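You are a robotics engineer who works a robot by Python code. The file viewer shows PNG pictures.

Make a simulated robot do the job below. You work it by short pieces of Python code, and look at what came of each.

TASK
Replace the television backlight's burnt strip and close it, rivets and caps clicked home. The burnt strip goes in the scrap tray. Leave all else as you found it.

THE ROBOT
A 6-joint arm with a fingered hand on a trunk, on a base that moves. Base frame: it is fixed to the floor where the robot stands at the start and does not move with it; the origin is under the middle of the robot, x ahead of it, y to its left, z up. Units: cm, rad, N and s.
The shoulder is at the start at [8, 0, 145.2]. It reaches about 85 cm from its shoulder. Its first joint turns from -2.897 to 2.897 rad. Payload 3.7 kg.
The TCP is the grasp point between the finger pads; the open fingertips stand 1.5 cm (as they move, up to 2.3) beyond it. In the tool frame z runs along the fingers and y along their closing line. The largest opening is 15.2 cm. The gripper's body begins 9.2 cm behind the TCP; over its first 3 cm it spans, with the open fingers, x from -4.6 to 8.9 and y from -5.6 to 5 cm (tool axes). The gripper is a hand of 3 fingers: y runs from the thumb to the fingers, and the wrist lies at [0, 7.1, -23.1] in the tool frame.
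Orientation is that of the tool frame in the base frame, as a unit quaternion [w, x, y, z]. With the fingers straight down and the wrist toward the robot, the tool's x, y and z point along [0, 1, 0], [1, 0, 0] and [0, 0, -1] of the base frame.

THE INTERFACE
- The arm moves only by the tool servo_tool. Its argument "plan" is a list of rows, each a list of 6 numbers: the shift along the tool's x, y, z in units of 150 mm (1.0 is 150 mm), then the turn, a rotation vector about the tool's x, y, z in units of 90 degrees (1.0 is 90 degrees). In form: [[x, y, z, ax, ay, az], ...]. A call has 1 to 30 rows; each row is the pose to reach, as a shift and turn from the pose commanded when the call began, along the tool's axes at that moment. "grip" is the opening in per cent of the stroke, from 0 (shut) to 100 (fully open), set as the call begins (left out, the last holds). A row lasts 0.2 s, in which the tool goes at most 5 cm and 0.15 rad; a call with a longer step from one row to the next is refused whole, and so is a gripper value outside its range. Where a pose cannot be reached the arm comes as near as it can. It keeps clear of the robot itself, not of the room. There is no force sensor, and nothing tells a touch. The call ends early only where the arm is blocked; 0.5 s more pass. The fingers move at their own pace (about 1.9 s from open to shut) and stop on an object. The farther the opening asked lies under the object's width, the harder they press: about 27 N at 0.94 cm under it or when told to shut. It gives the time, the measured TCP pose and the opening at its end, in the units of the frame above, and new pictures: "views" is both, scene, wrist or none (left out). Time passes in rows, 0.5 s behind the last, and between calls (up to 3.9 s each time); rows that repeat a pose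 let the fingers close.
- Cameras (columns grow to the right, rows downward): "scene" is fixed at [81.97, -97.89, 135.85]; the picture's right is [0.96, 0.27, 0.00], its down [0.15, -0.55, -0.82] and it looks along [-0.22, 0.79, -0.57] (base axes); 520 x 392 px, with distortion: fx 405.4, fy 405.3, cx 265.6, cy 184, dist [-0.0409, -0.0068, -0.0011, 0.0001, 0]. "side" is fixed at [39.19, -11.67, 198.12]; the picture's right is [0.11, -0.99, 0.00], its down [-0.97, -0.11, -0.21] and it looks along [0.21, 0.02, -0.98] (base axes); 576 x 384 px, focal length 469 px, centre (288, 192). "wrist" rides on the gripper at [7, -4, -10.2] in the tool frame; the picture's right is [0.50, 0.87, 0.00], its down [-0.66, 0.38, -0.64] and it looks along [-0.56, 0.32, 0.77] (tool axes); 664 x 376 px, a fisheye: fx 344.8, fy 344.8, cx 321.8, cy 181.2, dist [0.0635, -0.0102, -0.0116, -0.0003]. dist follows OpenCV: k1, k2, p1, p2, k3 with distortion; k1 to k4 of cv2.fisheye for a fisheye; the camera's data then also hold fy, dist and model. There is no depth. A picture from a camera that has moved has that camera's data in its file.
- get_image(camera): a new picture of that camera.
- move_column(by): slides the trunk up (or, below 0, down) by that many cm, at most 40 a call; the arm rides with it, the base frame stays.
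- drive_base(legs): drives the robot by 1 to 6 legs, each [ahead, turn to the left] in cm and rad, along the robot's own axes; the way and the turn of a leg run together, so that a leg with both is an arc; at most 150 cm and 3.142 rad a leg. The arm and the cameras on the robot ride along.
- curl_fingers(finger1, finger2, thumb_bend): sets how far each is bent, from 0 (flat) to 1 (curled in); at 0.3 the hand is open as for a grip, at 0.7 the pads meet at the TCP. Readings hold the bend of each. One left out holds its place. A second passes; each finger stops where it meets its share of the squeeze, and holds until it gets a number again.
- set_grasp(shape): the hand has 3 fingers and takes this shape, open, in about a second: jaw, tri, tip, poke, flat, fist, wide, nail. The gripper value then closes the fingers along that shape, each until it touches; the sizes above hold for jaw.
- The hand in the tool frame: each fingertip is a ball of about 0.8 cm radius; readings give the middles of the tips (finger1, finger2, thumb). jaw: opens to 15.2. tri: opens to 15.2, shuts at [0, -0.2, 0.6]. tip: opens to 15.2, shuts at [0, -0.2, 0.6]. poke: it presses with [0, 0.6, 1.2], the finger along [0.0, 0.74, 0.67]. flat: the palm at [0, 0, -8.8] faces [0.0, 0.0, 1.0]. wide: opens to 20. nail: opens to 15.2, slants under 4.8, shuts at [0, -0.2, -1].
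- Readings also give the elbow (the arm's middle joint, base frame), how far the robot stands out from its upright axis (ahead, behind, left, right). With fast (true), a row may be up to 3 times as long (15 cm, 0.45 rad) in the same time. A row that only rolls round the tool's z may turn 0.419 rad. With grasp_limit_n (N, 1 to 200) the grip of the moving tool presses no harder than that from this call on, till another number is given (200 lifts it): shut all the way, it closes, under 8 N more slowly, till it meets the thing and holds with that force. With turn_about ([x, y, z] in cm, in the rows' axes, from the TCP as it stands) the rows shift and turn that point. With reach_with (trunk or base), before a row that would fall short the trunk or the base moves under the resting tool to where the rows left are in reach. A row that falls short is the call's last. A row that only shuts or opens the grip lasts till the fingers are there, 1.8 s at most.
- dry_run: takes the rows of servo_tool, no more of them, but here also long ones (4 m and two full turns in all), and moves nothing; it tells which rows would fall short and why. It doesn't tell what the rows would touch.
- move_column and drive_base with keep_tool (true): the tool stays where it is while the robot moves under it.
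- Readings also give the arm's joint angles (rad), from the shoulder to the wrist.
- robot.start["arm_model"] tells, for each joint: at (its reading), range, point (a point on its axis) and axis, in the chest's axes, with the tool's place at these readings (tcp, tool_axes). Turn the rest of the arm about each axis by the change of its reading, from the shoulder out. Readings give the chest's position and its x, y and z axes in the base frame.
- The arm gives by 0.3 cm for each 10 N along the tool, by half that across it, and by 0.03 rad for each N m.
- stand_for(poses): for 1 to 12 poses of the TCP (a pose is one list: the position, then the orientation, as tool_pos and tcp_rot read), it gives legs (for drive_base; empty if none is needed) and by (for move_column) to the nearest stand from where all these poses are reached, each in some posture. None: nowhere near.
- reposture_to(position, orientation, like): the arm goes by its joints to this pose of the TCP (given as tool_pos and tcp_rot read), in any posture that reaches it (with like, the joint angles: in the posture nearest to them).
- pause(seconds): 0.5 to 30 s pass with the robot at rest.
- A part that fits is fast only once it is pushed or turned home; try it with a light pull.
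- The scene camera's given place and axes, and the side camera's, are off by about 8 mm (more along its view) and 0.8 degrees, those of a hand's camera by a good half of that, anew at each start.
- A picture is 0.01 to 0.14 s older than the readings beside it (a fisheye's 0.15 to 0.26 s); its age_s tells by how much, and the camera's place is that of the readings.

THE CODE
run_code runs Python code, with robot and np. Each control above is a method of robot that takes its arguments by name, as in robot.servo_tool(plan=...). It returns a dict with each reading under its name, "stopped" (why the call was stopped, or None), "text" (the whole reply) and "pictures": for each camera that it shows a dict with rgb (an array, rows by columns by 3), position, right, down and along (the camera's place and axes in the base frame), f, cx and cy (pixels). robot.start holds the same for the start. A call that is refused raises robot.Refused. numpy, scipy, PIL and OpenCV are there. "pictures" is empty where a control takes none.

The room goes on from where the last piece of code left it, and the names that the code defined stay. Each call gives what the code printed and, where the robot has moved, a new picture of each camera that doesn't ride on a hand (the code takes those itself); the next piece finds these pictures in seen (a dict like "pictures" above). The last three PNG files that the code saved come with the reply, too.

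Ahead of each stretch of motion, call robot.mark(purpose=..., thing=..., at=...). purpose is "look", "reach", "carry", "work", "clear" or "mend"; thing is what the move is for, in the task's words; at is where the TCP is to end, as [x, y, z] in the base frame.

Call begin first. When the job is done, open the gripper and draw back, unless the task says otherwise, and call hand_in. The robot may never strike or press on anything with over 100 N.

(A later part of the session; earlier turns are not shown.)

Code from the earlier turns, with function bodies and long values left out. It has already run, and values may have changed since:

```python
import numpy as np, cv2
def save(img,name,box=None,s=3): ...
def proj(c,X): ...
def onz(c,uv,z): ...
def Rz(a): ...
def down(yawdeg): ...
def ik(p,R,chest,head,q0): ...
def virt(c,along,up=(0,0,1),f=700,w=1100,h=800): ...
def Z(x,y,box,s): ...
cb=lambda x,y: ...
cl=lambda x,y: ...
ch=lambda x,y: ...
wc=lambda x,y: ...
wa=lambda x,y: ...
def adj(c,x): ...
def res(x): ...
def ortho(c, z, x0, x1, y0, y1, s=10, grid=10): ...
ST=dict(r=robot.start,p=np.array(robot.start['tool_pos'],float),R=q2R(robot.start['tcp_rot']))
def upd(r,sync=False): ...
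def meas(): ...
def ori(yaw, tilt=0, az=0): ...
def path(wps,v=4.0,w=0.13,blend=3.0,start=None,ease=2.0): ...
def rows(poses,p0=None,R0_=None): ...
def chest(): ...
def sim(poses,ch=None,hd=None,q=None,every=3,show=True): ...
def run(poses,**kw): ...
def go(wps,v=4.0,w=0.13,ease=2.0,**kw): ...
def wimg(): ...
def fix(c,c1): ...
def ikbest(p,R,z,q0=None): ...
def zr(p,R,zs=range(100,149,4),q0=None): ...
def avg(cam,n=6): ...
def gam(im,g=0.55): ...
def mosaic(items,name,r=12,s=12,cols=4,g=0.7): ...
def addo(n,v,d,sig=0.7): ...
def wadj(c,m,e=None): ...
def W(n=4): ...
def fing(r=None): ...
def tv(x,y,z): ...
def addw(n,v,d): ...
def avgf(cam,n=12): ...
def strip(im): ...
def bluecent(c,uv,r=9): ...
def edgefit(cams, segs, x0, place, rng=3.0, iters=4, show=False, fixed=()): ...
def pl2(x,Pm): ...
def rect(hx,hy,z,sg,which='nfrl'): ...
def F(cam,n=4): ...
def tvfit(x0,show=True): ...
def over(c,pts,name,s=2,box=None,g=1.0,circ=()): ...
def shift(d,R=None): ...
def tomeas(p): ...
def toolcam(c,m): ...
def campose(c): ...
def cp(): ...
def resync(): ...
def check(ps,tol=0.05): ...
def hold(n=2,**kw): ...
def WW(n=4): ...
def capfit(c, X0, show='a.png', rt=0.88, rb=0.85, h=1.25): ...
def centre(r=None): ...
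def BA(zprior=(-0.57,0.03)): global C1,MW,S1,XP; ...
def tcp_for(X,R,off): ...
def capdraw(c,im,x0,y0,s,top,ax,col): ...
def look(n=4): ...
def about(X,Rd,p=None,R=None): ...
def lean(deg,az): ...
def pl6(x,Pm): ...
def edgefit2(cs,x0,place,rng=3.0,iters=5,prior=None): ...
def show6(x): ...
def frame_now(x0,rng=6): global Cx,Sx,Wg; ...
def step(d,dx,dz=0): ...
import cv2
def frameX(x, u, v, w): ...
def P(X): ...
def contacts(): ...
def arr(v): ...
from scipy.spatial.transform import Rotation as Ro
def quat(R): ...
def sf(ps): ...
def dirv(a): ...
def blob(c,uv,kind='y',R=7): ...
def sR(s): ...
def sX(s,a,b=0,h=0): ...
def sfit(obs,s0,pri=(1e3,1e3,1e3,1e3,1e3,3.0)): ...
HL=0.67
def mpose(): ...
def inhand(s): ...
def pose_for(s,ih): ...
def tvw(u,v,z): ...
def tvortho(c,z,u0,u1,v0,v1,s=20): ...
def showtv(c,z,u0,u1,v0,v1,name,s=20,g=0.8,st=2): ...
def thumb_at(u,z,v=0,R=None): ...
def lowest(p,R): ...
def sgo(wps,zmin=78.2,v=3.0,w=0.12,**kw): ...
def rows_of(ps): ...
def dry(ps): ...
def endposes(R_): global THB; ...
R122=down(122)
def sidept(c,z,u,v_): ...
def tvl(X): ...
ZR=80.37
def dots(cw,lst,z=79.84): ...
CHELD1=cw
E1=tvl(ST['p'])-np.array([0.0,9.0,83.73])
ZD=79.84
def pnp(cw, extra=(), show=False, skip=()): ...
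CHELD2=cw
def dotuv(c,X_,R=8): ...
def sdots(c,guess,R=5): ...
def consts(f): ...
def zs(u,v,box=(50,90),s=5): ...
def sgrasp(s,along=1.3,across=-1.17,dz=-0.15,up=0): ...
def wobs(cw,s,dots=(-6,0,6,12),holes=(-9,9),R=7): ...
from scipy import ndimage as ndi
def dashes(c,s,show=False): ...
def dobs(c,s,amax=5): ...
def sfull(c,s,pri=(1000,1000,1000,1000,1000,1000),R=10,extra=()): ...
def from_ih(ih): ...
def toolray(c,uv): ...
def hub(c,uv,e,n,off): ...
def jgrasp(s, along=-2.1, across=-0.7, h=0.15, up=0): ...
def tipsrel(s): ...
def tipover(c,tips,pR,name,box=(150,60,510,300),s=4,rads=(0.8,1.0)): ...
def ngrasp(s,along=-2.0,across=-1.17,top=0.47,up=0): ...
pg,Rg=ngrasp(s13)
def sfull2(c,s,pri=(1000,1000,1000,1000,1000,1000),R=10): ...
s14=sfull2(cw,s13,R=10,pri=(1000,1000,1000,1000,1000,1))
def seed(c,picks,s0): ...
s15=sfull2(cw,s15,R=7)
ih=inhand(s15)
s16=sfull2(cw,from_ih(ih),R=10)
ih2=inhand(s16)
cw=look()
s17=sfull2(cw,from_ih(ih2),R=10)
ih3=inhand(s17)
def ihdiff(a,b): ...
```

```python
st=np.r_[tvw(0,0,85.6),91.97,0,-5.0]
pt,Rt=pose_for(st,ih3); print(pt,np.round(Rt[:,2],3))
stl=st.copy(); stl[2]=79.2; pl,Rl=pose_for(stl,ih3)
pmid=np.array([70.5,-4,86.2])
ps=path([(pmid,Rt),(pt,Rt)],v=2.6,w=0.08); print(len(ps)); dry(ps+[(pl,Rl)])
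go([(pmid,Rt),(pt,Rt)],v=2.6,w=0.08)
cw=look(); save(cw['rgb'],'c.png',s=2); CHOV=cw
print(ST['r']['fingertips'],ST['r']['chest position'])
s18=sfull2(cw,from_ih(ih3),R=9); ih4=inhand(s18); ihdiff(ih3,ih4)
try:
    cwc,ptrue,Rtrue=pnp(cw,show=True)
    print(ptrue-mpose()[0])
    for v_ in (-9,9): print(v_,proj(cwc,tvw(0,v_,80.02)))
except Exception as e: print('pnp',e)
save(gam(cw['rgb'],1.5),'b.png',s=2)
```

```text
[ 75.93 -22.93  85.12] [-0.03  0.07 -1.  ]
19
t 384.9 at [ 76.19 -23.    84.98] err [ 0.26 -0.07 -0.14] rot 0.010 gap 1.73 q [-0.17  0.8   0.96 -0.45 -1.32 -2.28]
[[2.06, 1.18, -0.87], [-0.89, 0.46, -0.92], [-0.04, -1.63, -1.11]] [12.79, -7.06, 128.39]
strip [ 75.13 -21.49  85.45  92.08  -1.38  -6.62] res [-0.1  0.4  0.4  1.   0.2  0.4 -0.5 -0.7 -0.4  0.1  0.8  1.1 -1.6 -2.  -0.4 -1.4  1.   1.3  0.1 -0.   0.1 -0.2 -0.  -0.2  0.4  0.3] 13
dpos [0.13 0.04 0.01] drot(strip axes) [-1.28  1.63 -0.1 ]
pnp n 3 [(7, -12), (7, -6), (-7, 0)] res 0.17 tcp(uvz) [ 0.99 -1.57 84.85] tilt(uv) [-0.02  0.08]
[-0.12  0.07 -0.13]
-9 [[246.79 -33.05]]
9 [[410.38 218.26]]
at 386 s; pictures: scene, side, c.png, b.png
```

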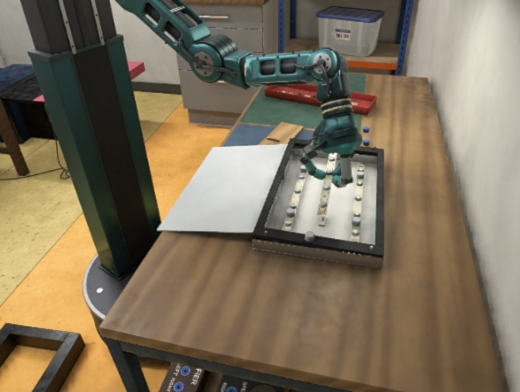

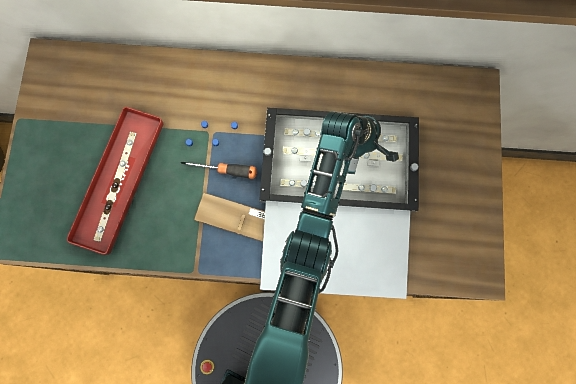

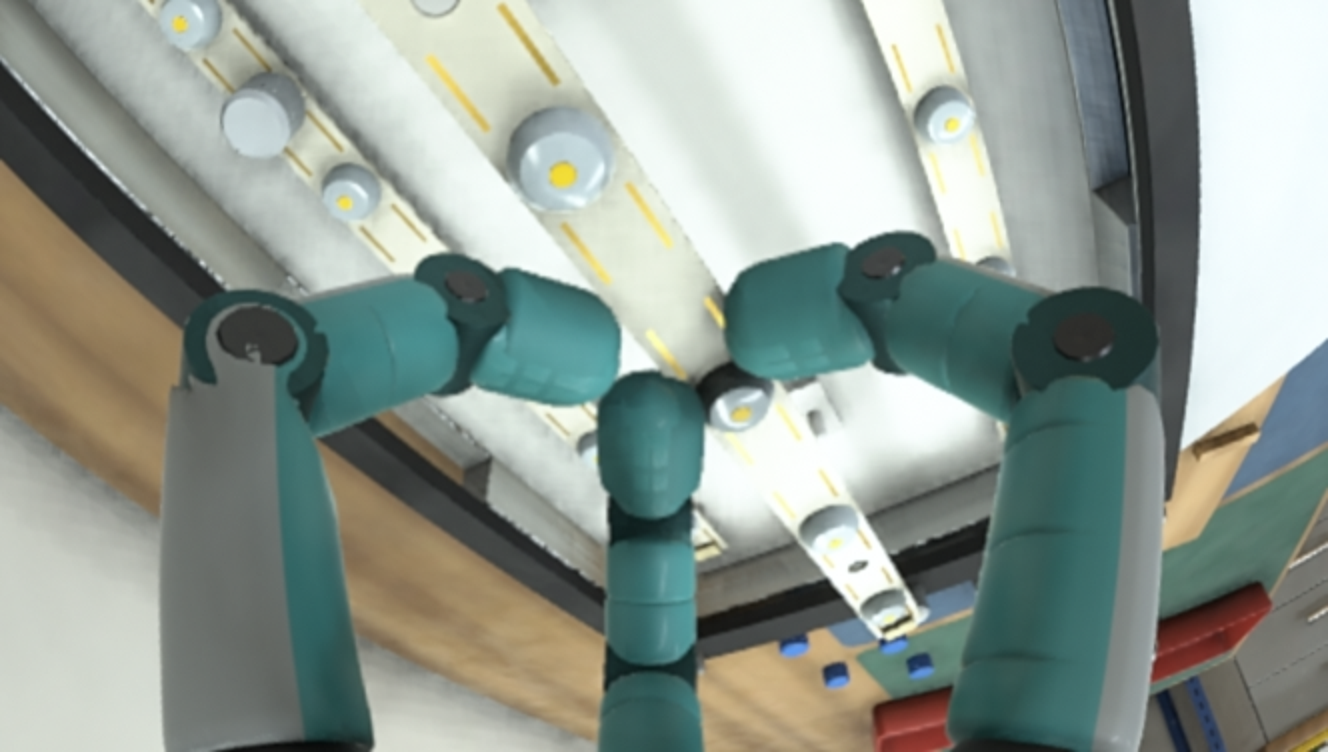

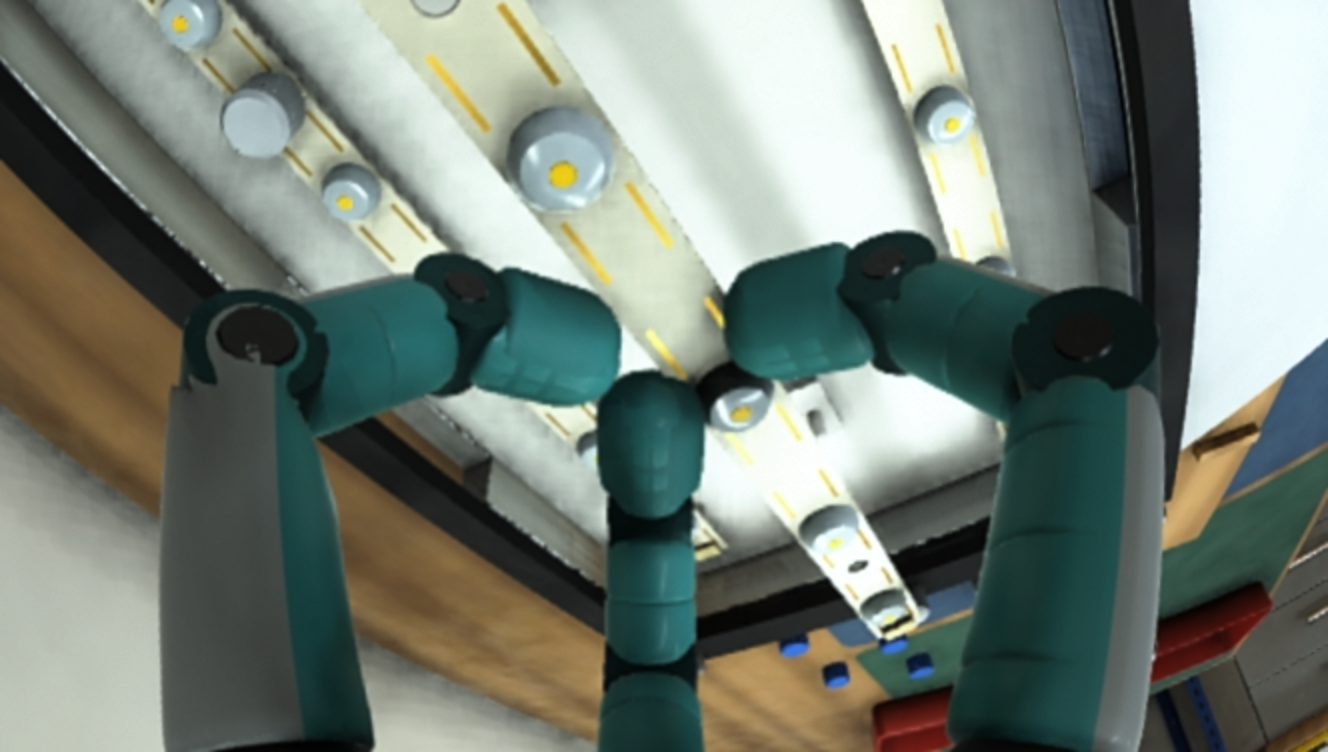

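```python
import io,contextlib
def smeas(cw,ih):
    cwc,ptrue,Rtrue=pnp(cw)
    Rs=Rtrue@ih[1]; s0=np.r_[ptrue+Rtrue@ih[0],Ro.from_matrix(Rs).as_euler('ZYX',degrees=True)*np.array([1,-1,1])]
    s=sfull2(cwc,s0,R=8)
    ihn=(Rtrue.T@(s[:3]-ptrue),Rtrue.T@sR(s))
    print(' holes',[np.round(tvl(sX(s,a,0,-0.1)),2) for a in (-9,9)],'rise %.2f roll %.1f'%(s[4],s[5]))
    return s,ihn,cwc
def scorr(s,z,rise=0.0,du=0,dv=0):
    sd=np.r_[tvw(du,dv,z),91.97,rise,s[5]]
    Rd=sR(sd)@sR(s).T; c=sX(s,0,0,-0.1); cd=sX(sd,0,0,-0.1); cd[:2]=tvw(du,dv,z)[:2]
    return cd+Rd@(ST['p']-c),Rd@ST['R']
s,ih,cwc=smeas(cw,ih4)
over(dict(cwc,rgb=gam(cw['rgb'],2.0)),[tvw(0,9,z) for z in (78.97,80.02)],'a.png',s=10,box=(380,180,440,240))
p,R=scorr(s,81.1,rise=0.3); print(p-ST['p'])
go([(p,R)],v=1.1,w=0.03)
cw=look(); save(gam(cw['rgb'],1.3),'c.png',s=2)
s,ih,cwc=smeas(cw,ih)
```

```text
pnp n 3 [(7, -12), (7, -6), (-7, 0)] res 0.17 tcp(uvz) [ 0.99 -1.57 84.85] tilt(uv) [-0.02  0.08]
strip [ 74.99 -21.54  85.37  91.87  -1.26  -6.57] res [-0.1  0.4  0.4  1.   0.2  0.4 -0.5 -0.7 -0.4  0.1  0.8  1.1 -1.6 -2.  -0.4 -1.4  1.   1.3  0.1 -0.   0.1 -0.2 -0.  -0.2  0.4  0.3] 13
 holes [array([-0.04, -9.15, 85.47]), array([-0.01,  8.84, 85.07])] rise -1.26 roll -6.6
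[ 0.02  0.16 -4.31]
t 390.1 at [ 76.03 -22.75  80.59] err [ 0.09  0.02 -0.22] rot 0.007 gap 1.73 q [-0.16  0.81  0.79 -0.45 -1.18 -2.21]
pnp n 4 [(7, -12), (7, 0), (7, 6), (-7, 0)] res 0.16 tcp(uvz) [ 0.97 -1.33 80.51] tilt(uv) [-0.02  0.11]
strip [ 74.97 -21.34  81.08  91.96  -0.35  -7.55] res [-0.1  0.3  0.5  0.9  0.2  0.4 -0.4 -0.4 -0.9 -0.2  0.6  1.1 -1.2 -1.4 -0.4 -1.4  0.9  1.1 -0.7 -1.1  0.3 -0.   0.5  0.4  0.5  0.3] 13
 holes [array([-0.04, -8.95, 81.04]), array([-0.04,  9.05, 80.93])] rise -0.35 roll -7.6
at 391 s; pictures: scene, side, a.png, c.png
```

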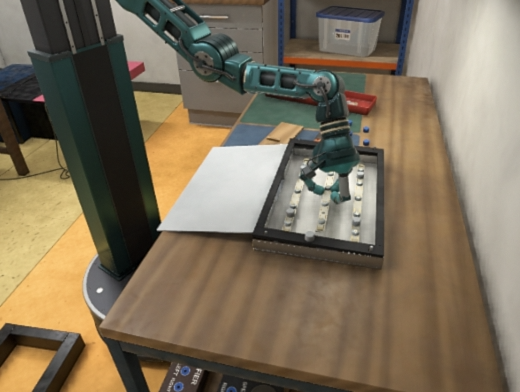

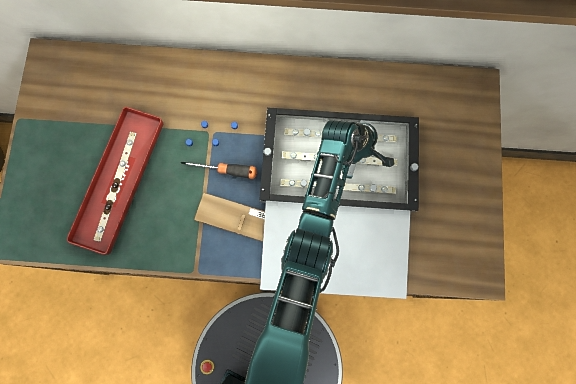

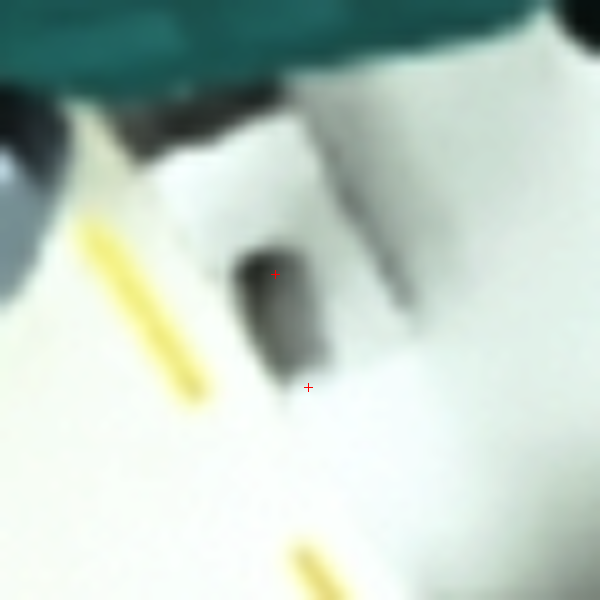

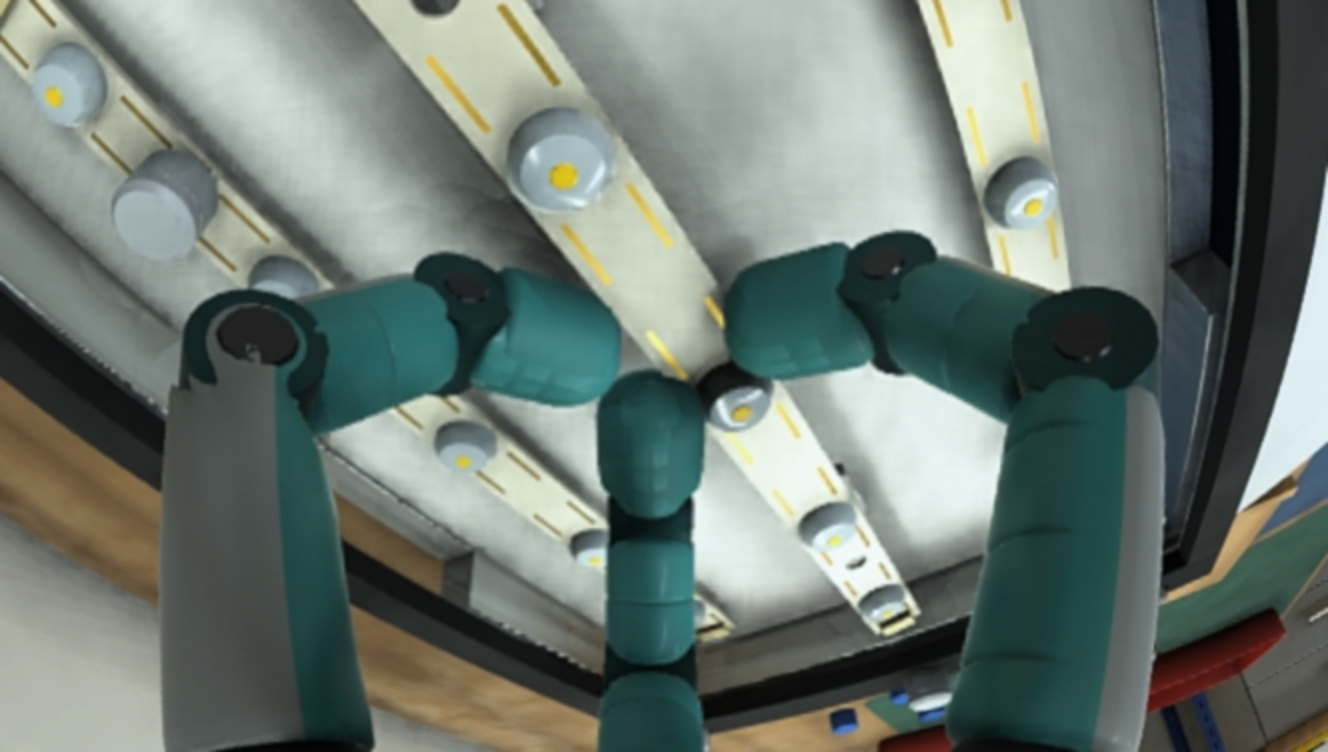

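```python
p,R=scorr(s,79.45,rise=0.2,dv=0.01); print(p-ST['p'])
go([(p,R)],v=0.4,w=0.03)
cw=look(); save(gam(cw['rgb'],1.3),'c.png',s=2)
save(gam(cw['rgb'],1.5),'a.png',s=10,box=(400,255,470,320))
save(gam(cw['rgb'],1.0),'b.png',s=10,box=(185,0,260,40))
ihp=ih
s,ih,cwc=smeas(cw,ih); ihdiff(ihp,ih)
```

```text
[ 0.04 -0.04 -1.65]
t 394.9 at [ 76.12 -22.55  78.99] err [ 0.14  0.26 -0.18] rot 0.006 gap 1.73 q [-0.16  0.83  0.67 -0.45 -1.1  -2.17]
pnp n 3 [(7, 0), (7, 6), (-7, 0)] res 0.12 tcp(uvz) [ 1.   -1.35 78.85] tilt(uv) [-0.02  0.11]
strip [ 75.01 -21.37  79.38  91.74  -0.41  -9.78] res [ 0.  -0.   0.2  0.7  0.   0.4 -0.6 -0.1  0.5 -1.6  0.9  0.9 -1.1 -1.3 -0.6 -1.4  0.8  1.2 -0.5 -0.3  0.1  0.4  0.   0.5  0.2  0.7] 13
 holes [array([-0.03, -8.98, 79.35]), array([ 0.04,  9.01, 79.22])] rise -0.41 roll -9.8
dpos [ 0.01 -0.02  0.05] drot(strip axes) [-2.28  0.52 -0.13]
at 396 s; pictures: scene, side, c.png, a.png, b.png
```

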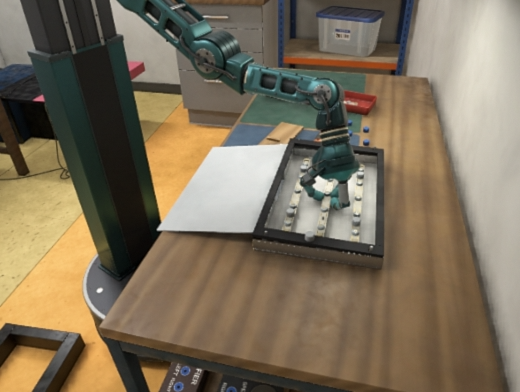

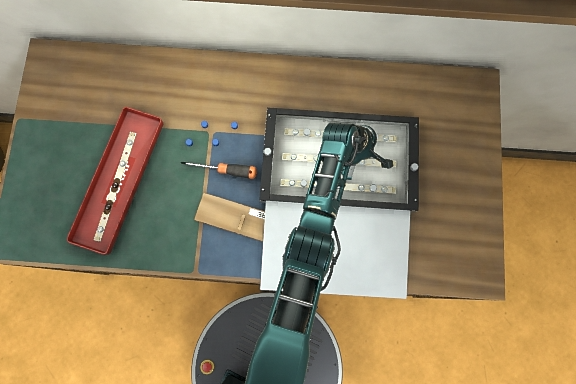

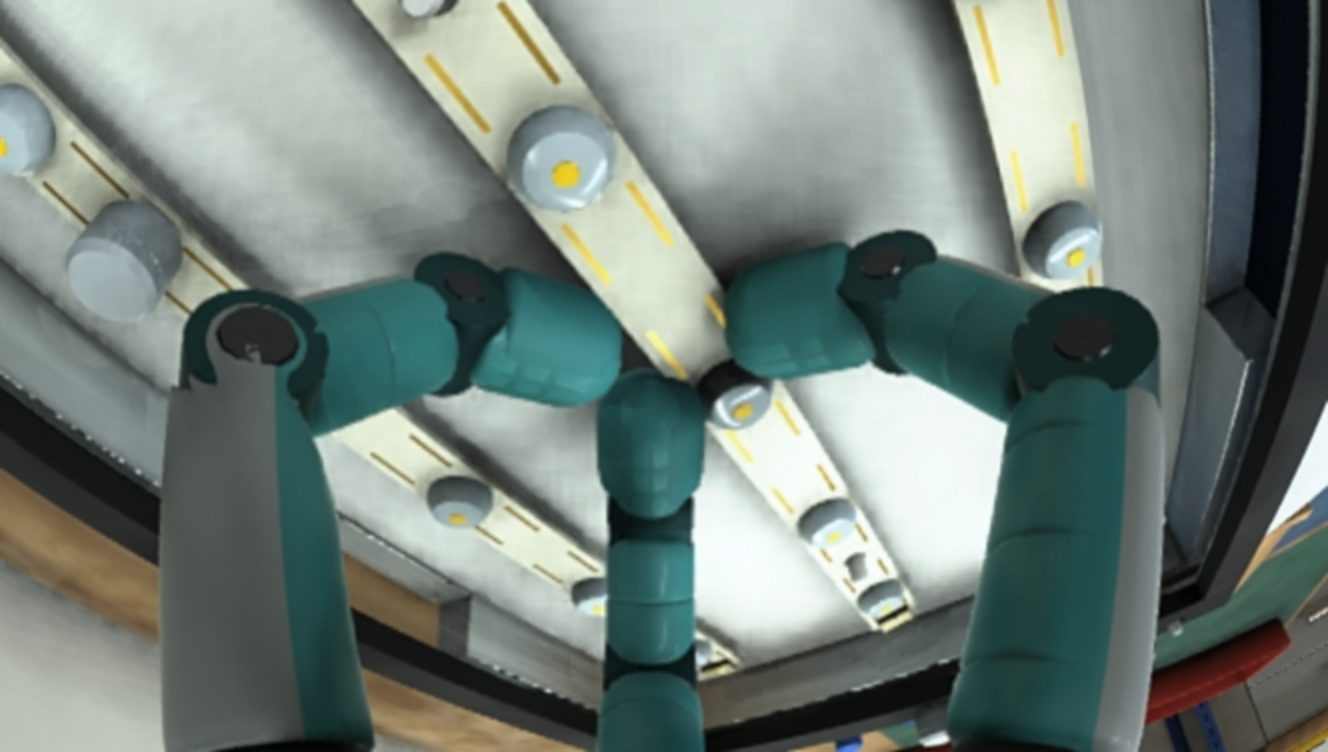

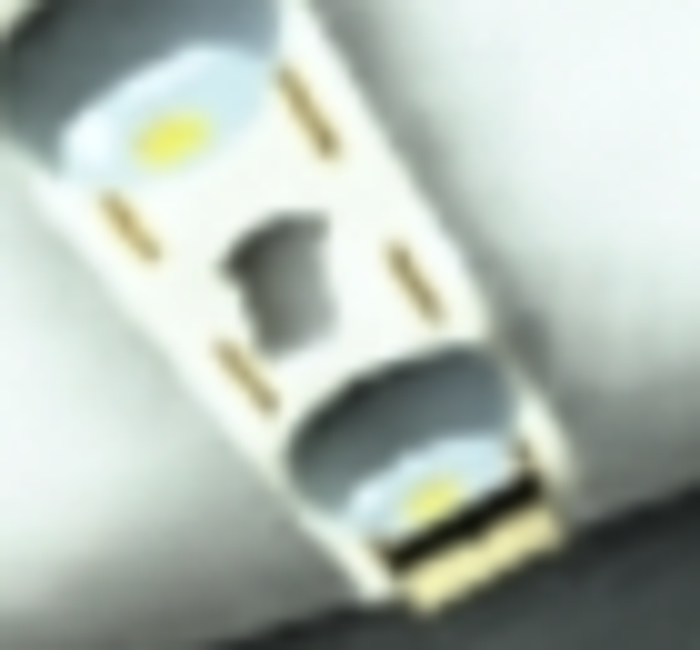

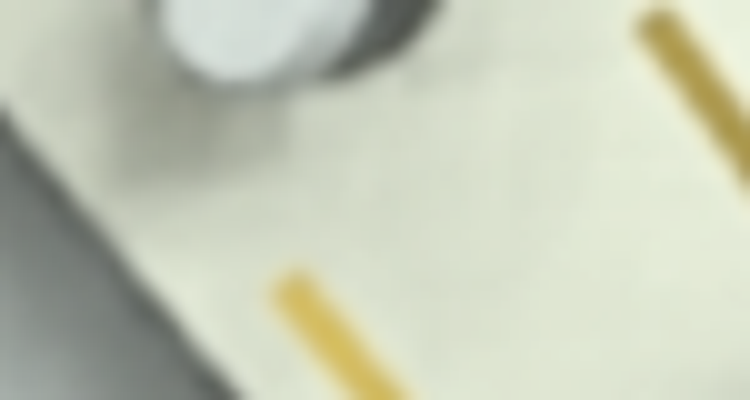

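```python
robot.mark(purpose='clear',thing='spare strip',at=[76.0,-22.0,86.2])
hold(2,grip=31)
print(ST['r']['fingertips'])
cw=WW(); save(gam(cw['rgb'],1.3),'b.png',s=2)
if ST['r']['finger_gap']>4.3:
    pA=tvw(0,18.75,87.0)
    p1=ST['p']+np.array([0,0,3.0])
    go([(p1,ST['R']),(tvw(0.3,6,86.6),R122)],v=1.6,w=0.06,grasp_limit_n=200)
    cw=look(); save(gam(cw['rgb'],1.3),'c.png',s=2)
    print(ST['r']['chest position'])
```

```text
t 397.3 at [ 76.15 -22.55  79.01] err [ 0.17  0.26 -0.16] rot 0.007 gap 4.78 q [-0.16  0.83  0.67 -0.46 -1.1  -2.17]
[[2.81, 1.6, -1.04], [-2.74, 1.57, -0.98], [0.04, -3.22, -1.09]]
t 399.6 at [ 75.38 -15.29  86.37] err [ 0.27  0.09 -0.23] rot 0.003 gap 4.78 q [-0.35  0.72  1.16 -0.58 -1.48 -2.19]
[12.78, -7.05, 128.39]
at 400 s; pictures: scene, side, b.png, c.png
```

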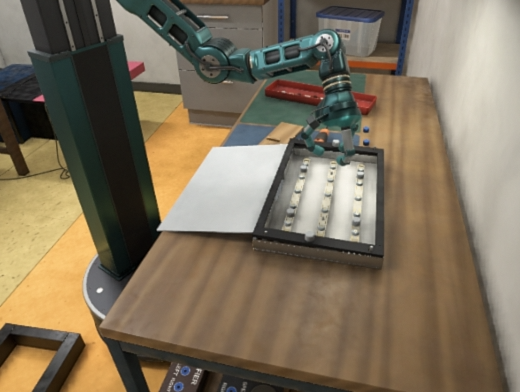

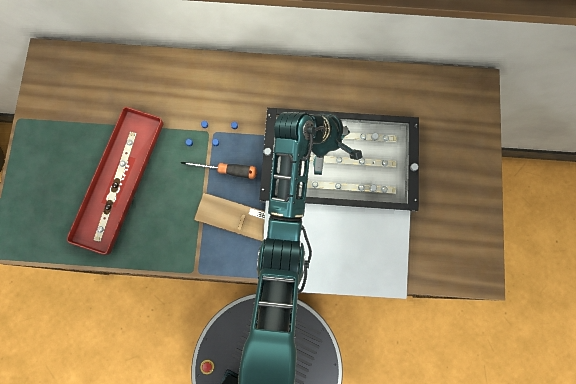

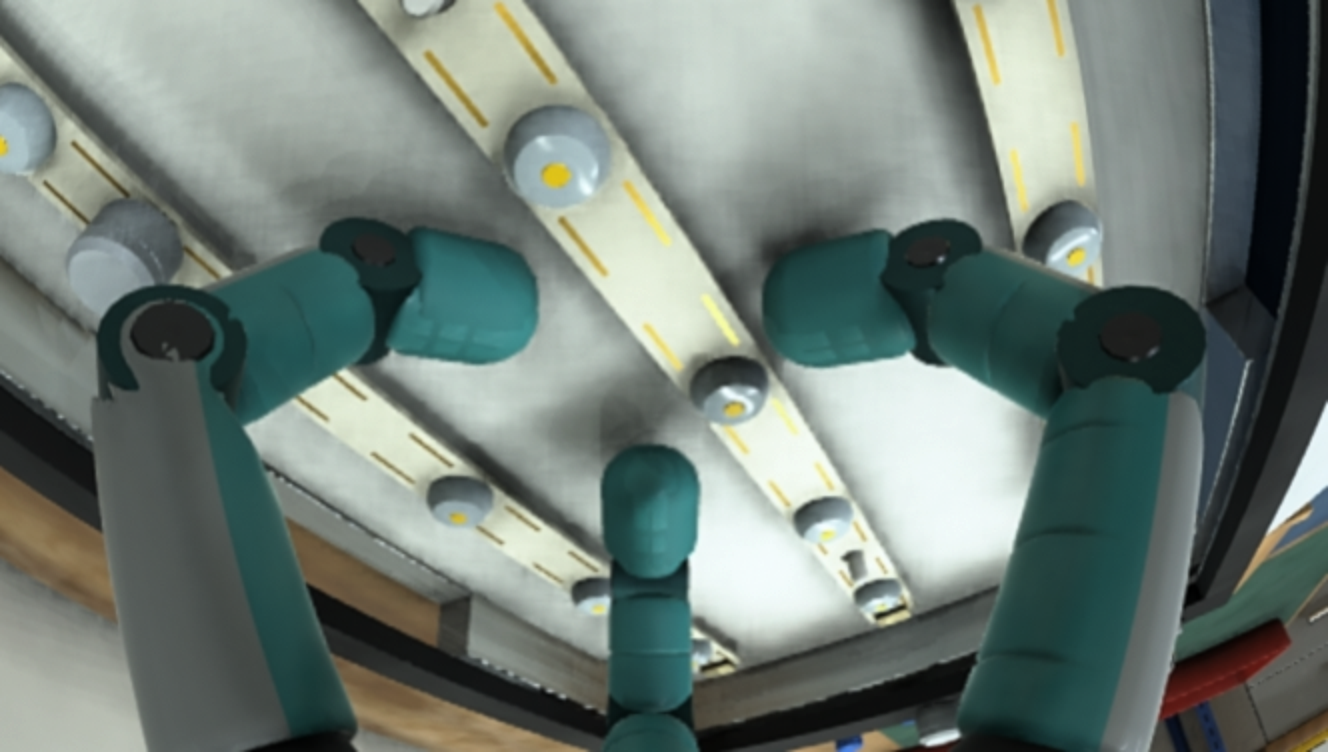

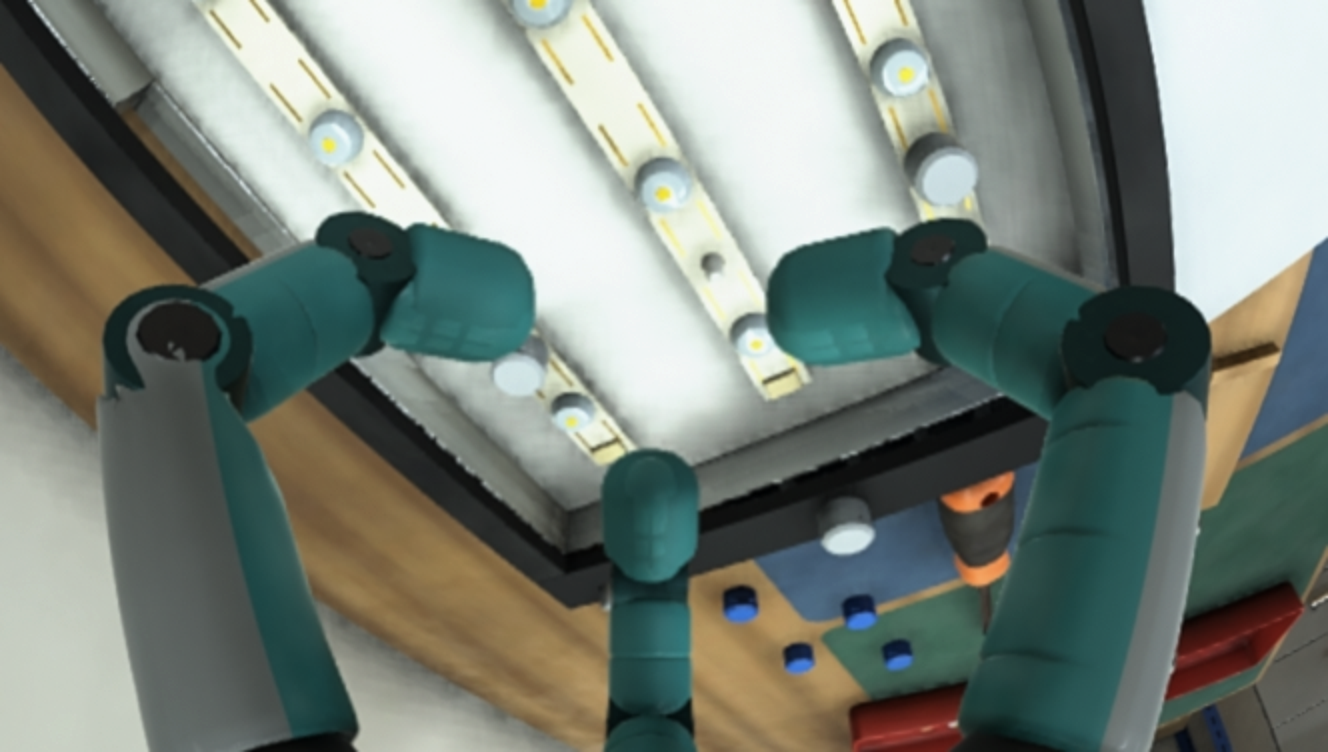

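```python
cwc,ptrue,Rtrue=pnp(cw)
sN=np.r_[tvw(0,0,79.17),91.97,0,0]
for a in (0,6,12):
    uv=np.ravel(proj(cwc,sX(sN,a,0,HL)))
    if uv[1]>4: b=np.ravel(blob(cw,uv,'y',5)); print(a,np.round(tvl(np.ravel(onz(cwc,b,ZD))),2))
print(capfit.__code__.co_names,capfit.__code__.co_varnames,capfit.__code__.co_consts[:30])
print('E1',np.round(E1,2) if not isinstance(E1,dict) else E1.keys(),'ZR',ZR)
save(CHELD1['rgb'],'a.png',box=(220,80,440,260),s=5); save(CHELD2['rgb'],'b.png',box=(220,80,440,260),s=5)
save(cw['rgb'],'c.png',box=(390,230,460,295),s=10)
```

```text
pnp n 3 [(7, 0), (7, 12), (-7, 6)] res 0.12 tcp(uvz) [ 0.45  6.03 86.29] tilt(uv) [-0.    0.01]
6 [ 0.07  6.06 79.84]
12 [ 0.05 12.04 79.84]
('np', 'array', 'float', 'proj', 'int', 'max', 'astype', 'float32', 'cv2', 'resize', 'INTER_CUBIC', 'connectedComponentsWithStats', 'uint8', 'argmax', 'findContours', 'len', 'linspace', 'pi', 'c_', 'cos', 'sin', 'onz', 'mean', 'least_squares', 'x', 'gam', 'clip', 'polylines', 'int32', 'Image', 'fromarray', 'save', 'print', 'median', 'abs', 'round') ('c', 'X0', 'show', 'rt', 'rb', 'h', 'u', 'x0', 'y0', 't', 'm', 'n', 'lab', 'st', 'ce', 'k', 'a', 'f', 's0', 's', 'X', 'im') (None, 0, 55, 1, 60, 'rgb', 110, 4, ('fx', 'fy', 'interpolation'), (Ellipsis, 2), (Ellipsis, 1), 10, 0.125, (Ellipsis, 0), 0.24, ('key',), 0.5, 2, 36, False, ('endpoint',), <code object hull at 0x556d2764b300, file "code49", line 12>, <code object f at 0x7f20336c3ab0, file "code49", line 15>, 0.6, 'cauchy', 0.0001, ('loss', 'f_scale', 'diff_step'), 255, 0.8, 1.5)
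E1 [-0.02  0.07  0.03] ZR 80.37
at 400 s; pictures: a.png, b.png, c.png
```

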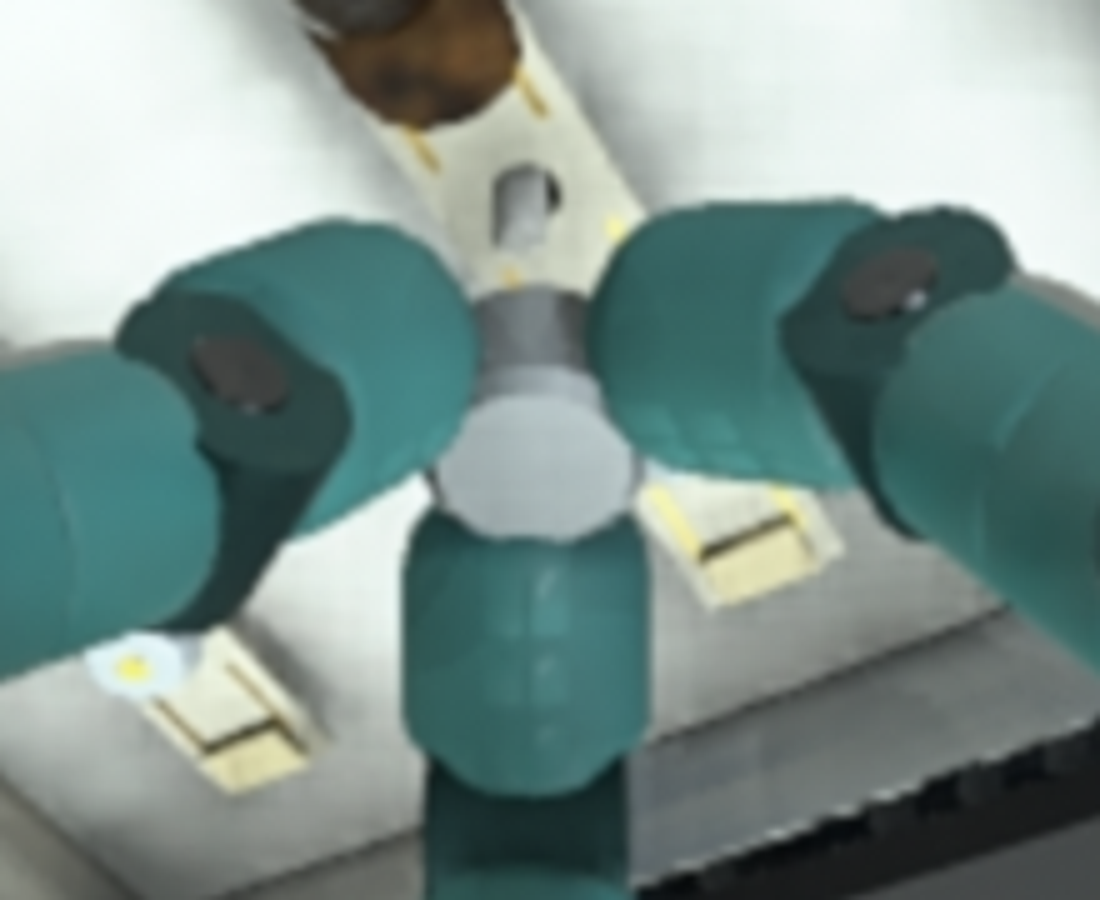

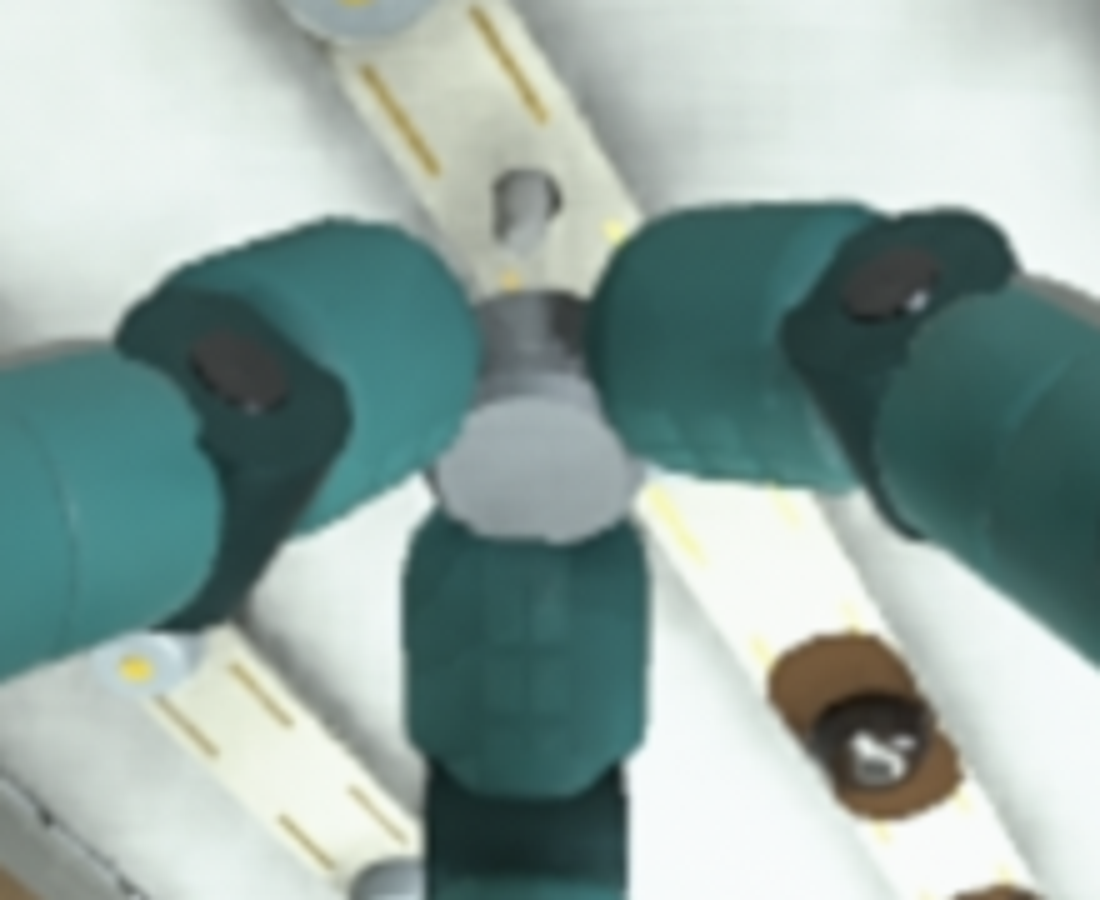

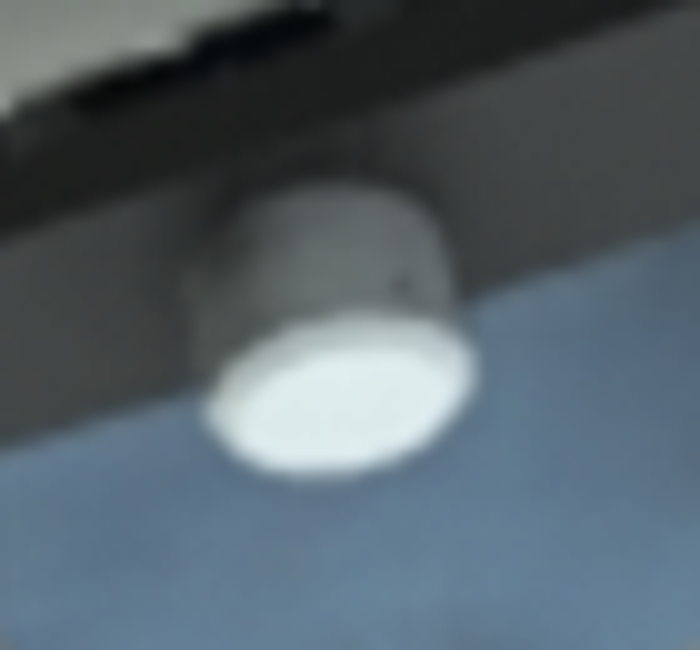

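```python
XA=np.ravel(onz(cwc,(424.0,270.0),83.37)); print('A',np.round(tvl(XA),2),XA)
cs=F('side'); 
for nm,u_,v_ in (('A',0,18.75),('B',-1.5,-18.8)):
    uv=np.ravel(proj(cs,tvw(u_,v_,83.37))); im=cs['rgb'].astype(float).mean(2)
    i0,j0=int(round(uv[1])),int(round(uv[0])); w=im[i0-6:i0+7,j0-6:j0+7]; m=np.clip(w-(w.max()*0.55+w.min()*0.45),0,None)
    yy,xx=np.mgrid[i0-6:i0+7,j0-6:j0+7]; c_=((xx*m).sum()/m.sum(),(yy*m).sum()/m.sum())
    print(nm,np.round(uv,1),np.round(c_,1),np.round(tvl(np.ravel(onz(cs,c_,83.3))),2))
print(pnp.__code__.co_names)
for nm in ('CWG1','CHELD1','CWG2','CHELD2'):
    try:
        c2,pt_,Rt_=pnp(globals()[nm]); print(nm,np.round(tvl(pt_),2),np.round(Ro.from_matrix(Rt_@R122.T).as_rotvec(degrees=True),2))
    except Exception as e: print(nm,e)
```

```text
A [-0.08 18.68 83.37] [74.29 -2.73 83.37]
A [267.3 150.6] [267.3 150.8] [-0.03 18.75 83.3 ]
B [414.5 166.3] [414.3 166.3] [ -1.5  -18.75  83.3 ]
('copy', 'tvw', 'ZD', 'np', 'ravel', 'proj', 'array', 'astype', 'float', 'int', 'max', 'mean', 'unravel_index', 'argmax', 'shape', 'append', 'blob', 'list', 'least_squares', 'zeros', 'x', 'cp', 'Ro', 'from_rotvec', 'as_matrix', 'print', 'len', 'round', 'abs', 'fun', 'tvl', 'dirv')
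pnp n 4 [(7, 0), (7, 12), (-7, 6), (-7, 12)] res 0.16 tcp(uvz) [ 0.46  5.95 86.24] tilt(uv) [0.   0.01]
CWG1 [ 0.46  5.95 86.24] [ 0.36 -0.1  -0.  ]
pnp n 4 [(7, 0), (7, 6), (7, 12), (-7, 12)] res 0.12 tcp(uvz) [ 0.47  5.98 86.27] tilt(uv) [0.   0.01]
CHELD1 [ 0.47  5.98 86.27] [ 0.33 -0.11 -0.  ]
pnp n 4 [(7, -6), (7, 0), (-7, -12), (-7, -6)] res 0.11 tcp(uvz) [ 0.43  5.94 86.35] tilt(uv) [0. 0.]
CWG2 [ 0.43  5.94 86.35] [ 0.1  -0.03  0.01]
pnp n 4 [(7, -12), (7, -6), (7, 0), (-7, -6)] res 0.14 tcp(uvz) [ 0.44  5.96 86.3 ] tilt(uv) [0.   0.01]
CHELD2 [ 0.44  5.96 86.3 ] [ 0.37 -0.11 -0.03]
at 400 s; pictures: none, as the robot has not moved
```

```python
def camRm(c): return np.array([c['right'],c['down'],c['along']]).T
# mount as used by pnp
MP_=Rtrue.T@(np.array(cwc['position'])-ptrue); MR_=Rtrue.T@camRm(cwc); print(MP_)
def tcp_of(c):
    R=camRm(c)@MR_.T; return np.array(c['position'])-R@MP_,R
REF={}
for nm in ('CWG1','CHELD1','CWG2','CHELD2'):
    with contextlib.redirect_stdout(io.StringIO()): c2,_,_=pnp(globals()[nm])
    pt_,Rt_=tcp_of(c2); REF[nm]=(pt_,Rt_,c2); print(nm,np.round(tvl(pt_),2),np.round(Ro.from_matrix(Rt_@R122.T).as_rotvec(degrees=True),2))
def topface(c,uv0,R=26,lo=None):
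    # centre of the flat light top face by region growing
    im=cv2.resize(c['rgb'].astype(np.float32),None,fx=4,fy=4,interpolation=cv2.INTER_CUBIC)
    u0,v0=int((uv0[0]+.5)*4),int((uv0[1]+.5)*4)
    w=im[v0-4*R:v0+4*R,u0-4*R:u0+4*R]; ref=np.median(w[4*R-16:4*R+16,4*R-16:4*R+16].reshape(-1,3),0)
    m=(np.abs(w-ref).max(2)<(lo or 14)); m=ndi.binary_opening(m,iterations=3)
    lab,_=ndi.label(m); m=ndi.binary_fill_holes(lab==lab[4*R,4*R]); yy,xx=np.nonzero(m)
    return np.array([(xx.mean()+u0-4*R+.5)/4-.5,(yy.mean()+v0-4*R+.5)/4-.5]),m.sum()/16
import cv2
for nm in ('CWG1','CHELD1','CWG2','CHELD2'):
    uv,A_=topface(globals()[nm],(327,172)); c2=REF[nm][2]
    print(nm,np.round(uv,2),round(A_), np.round(tvl(np.ravel(onz(c2,uv,ZR if 'WG' in nm else ZR+REF[nm][0][2]-REF['CWG'+nm[-1]][0][2]))),2))
```

```text
[  7.23  -4.24 -10.4 ]
CWG1 [ 0.05  9.   80.56] [ 0.57 -0.52  0.21]
CHELD1 [-0.1   9.   83.62] [ 0.66 -0.29  0.25]
CWG2 [ 0.01 -9.04 80.63] [ 0.42 -0.25  0.33]
CHELD2 [-0.1  -9.05 83.68] [ 0.61 -0.27  0.25]
CWG1 [327.52 171.36] 848 [-0.04  9.03 80.37]
CHELD1 [328.15 171.65] 769 [-0.2   9.04 83.44]
CWG2 [326.56 171.72] 809 [-0.01 -8.97 80.37]
CHELD2 [327.99 172.13] 780 [-0.15 -8.94 83.42]
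at 400 s; pictures: none, as the robot has not moved
```

```python
XA=tvw(-0.05,18.72,83.37)
robot.mark(purpose='reach',thing='rivet',at=[float(v) for v in np.round(tvw(0,18.72,83.7),1)])
upd(robot.set_grasp(shape='jaw'))
go([(tvw(-0.1,18.65,86.0),R122)],v=1.6,w=0.06,grip=19)
cw=look(); save(cw['rgb'],'c.png',s=2)
print(ST['r']['fingertips'],ST['r']['finger_gap'])
uv0=np.ravel(proj(cw,XA)); uv,A_=topface(cw,uv0); print(uv0,uv,A_)
XAw=np.ravel(onz(cw,uv,83.37)); print('rivet - tcp',np.round(XAw-mpose()[0],2),np.round(tvl(XAw),2))
```

```text
t 403.5 at [74.26 -2.58 85.97] err [-0.02  0.17 -0.03] rot 0.001 gap 2.95 q [-0.59  0.74  1.09 -0.66 -1.58 -1.97]
[[1.94, 1.1, 0.61], [-1.95, 1.11, 0.6], [-0.03, -2.28, 0.76]] 2.84
[325.67 137.73] [326.72 138.01] 634.75
rivet - tcp [ 0.02 -0.07 -2.61] [-0.08 18.76 83.37]
at 404 s; pictures: scene, side, c.png
```

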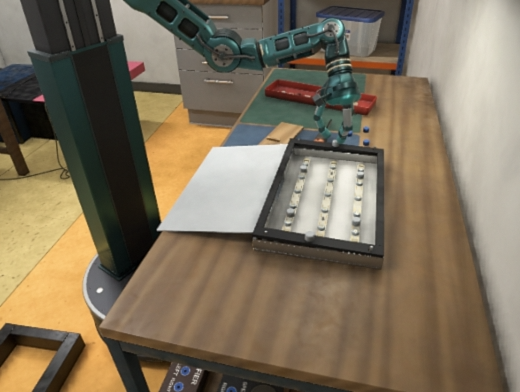

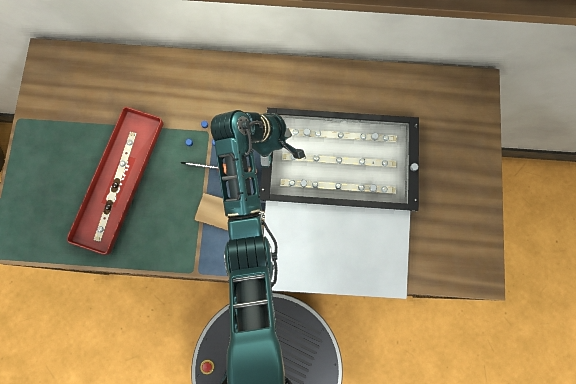

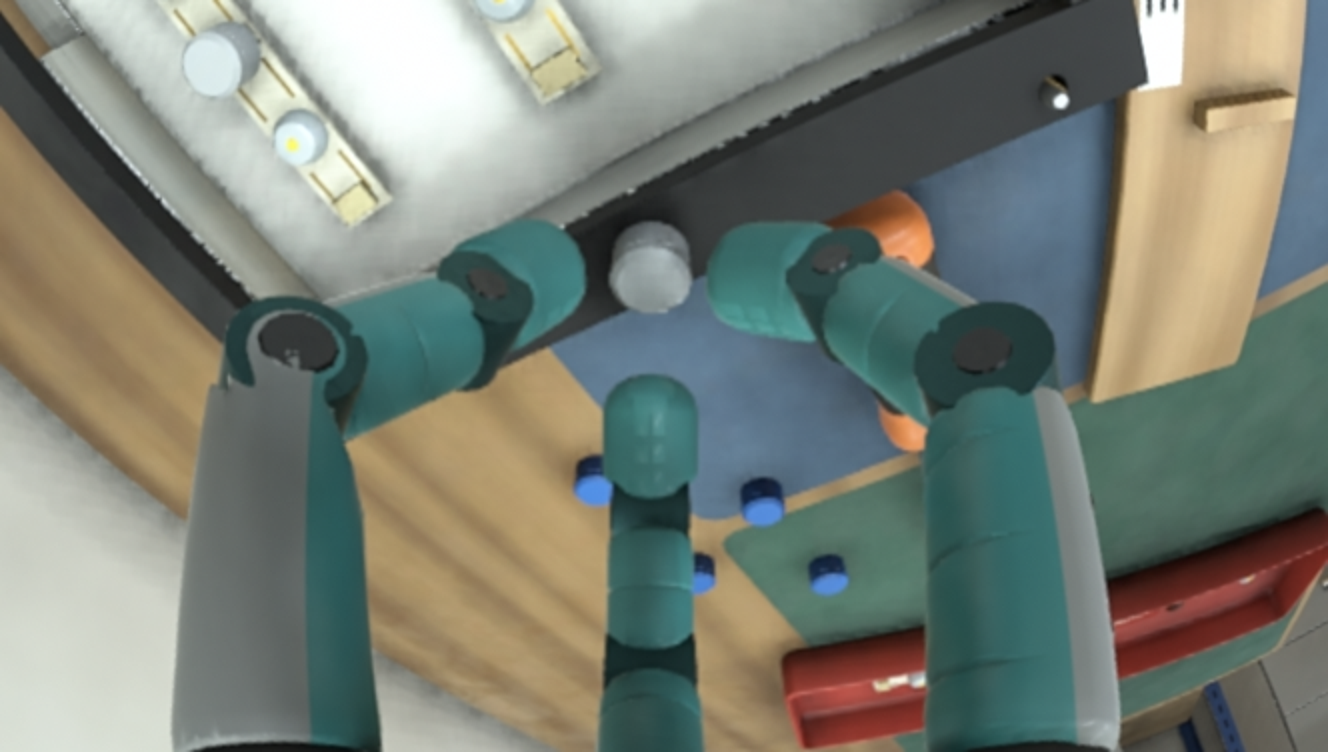

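```python
go([(ST['p']+np.array([0.04,-0.05,-2.1]),R122)],v=0.8)
print(ST['r']['tool_pos'])
hold(3,grip=6.5)
cw=look(); save(cw['rgb'],'b.png',box=(220,80,440,260),s=5)
print(ST['r']['fingertips'],ST['r']['finger_gap'],ST['r']['tool_pos'])
print(topface(cw,(327,172)))
if ST['r']['finger_gap']>1.2:
    robot.mark(purpose='carry',thing='rivet',at=[float(v) for v in np.round(tvw(0,9,80.6),1)])
    go([(ST['p']+np.array([0,0,1.3]),R122),(tvw(0,12,85.0),R122),(tvw(0,9,82.7),R122)],v=1.3)
    cw=look(); save(cw['rgb'],'c.png',s=2); save(cw['rgb'],'a.png',box=(220,80,440,260),s=5)
    c2,_,_=pnp(cw); pt_,Rt_=tcp_of(c2); print(np.round(tvl(pt_),2),np.round(Ro.from_matrix(Rt_@R122.T).as_rotvec(degrees=True),2),topface(cw,(327,172)))
```

```text
t 405.3 at [74.29 -2.71 83.73] err [-0.03  0.09 -0.17] rot 0.003 gap 2.84 q [-0.59  0.73  1.03 -0.66 -1.52 -1.93]
[74.29, -2.71, 83.73]
t 406.7 at [74.39 -2.69 83.71] err [ 0.07  0.11 -0.19] rot 0.003 gap 1.6 q [-0.59  0.73  1.03 -0.66 -1.52 -1.93]
[[1.15, 0.66, 0.45], [-1.19, 0.69, 0.42], [0.05, -1.43, 0.45]] 1.6 [74.39, -2.69, 83.71]
(array([329.61, 168.69]), np.float64(649.375))
t 409.9 at [ 74.82 -12.33  82.43] err [ 0.11  0.07 -0.27] rot 0.003 gap 1.6 q [-0.4   0.69  1.06 -0.61 -1.41 -2.07]
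pnp n 4 [(7, 0), (7, 6), (7, 12), (-7, 12)] res 1.56 tcp(uvz) [ 0.07  9.12 82.36] tilt(uv) [0.01 0.  ]
[ 0.07  9.12 82.36] [ 0.13 -0.4  -0.21] (array([328.58, 169.13]), np.float64(698.625))
at 410 s; pictures: scene, side, b.png, c.png, a.png
```

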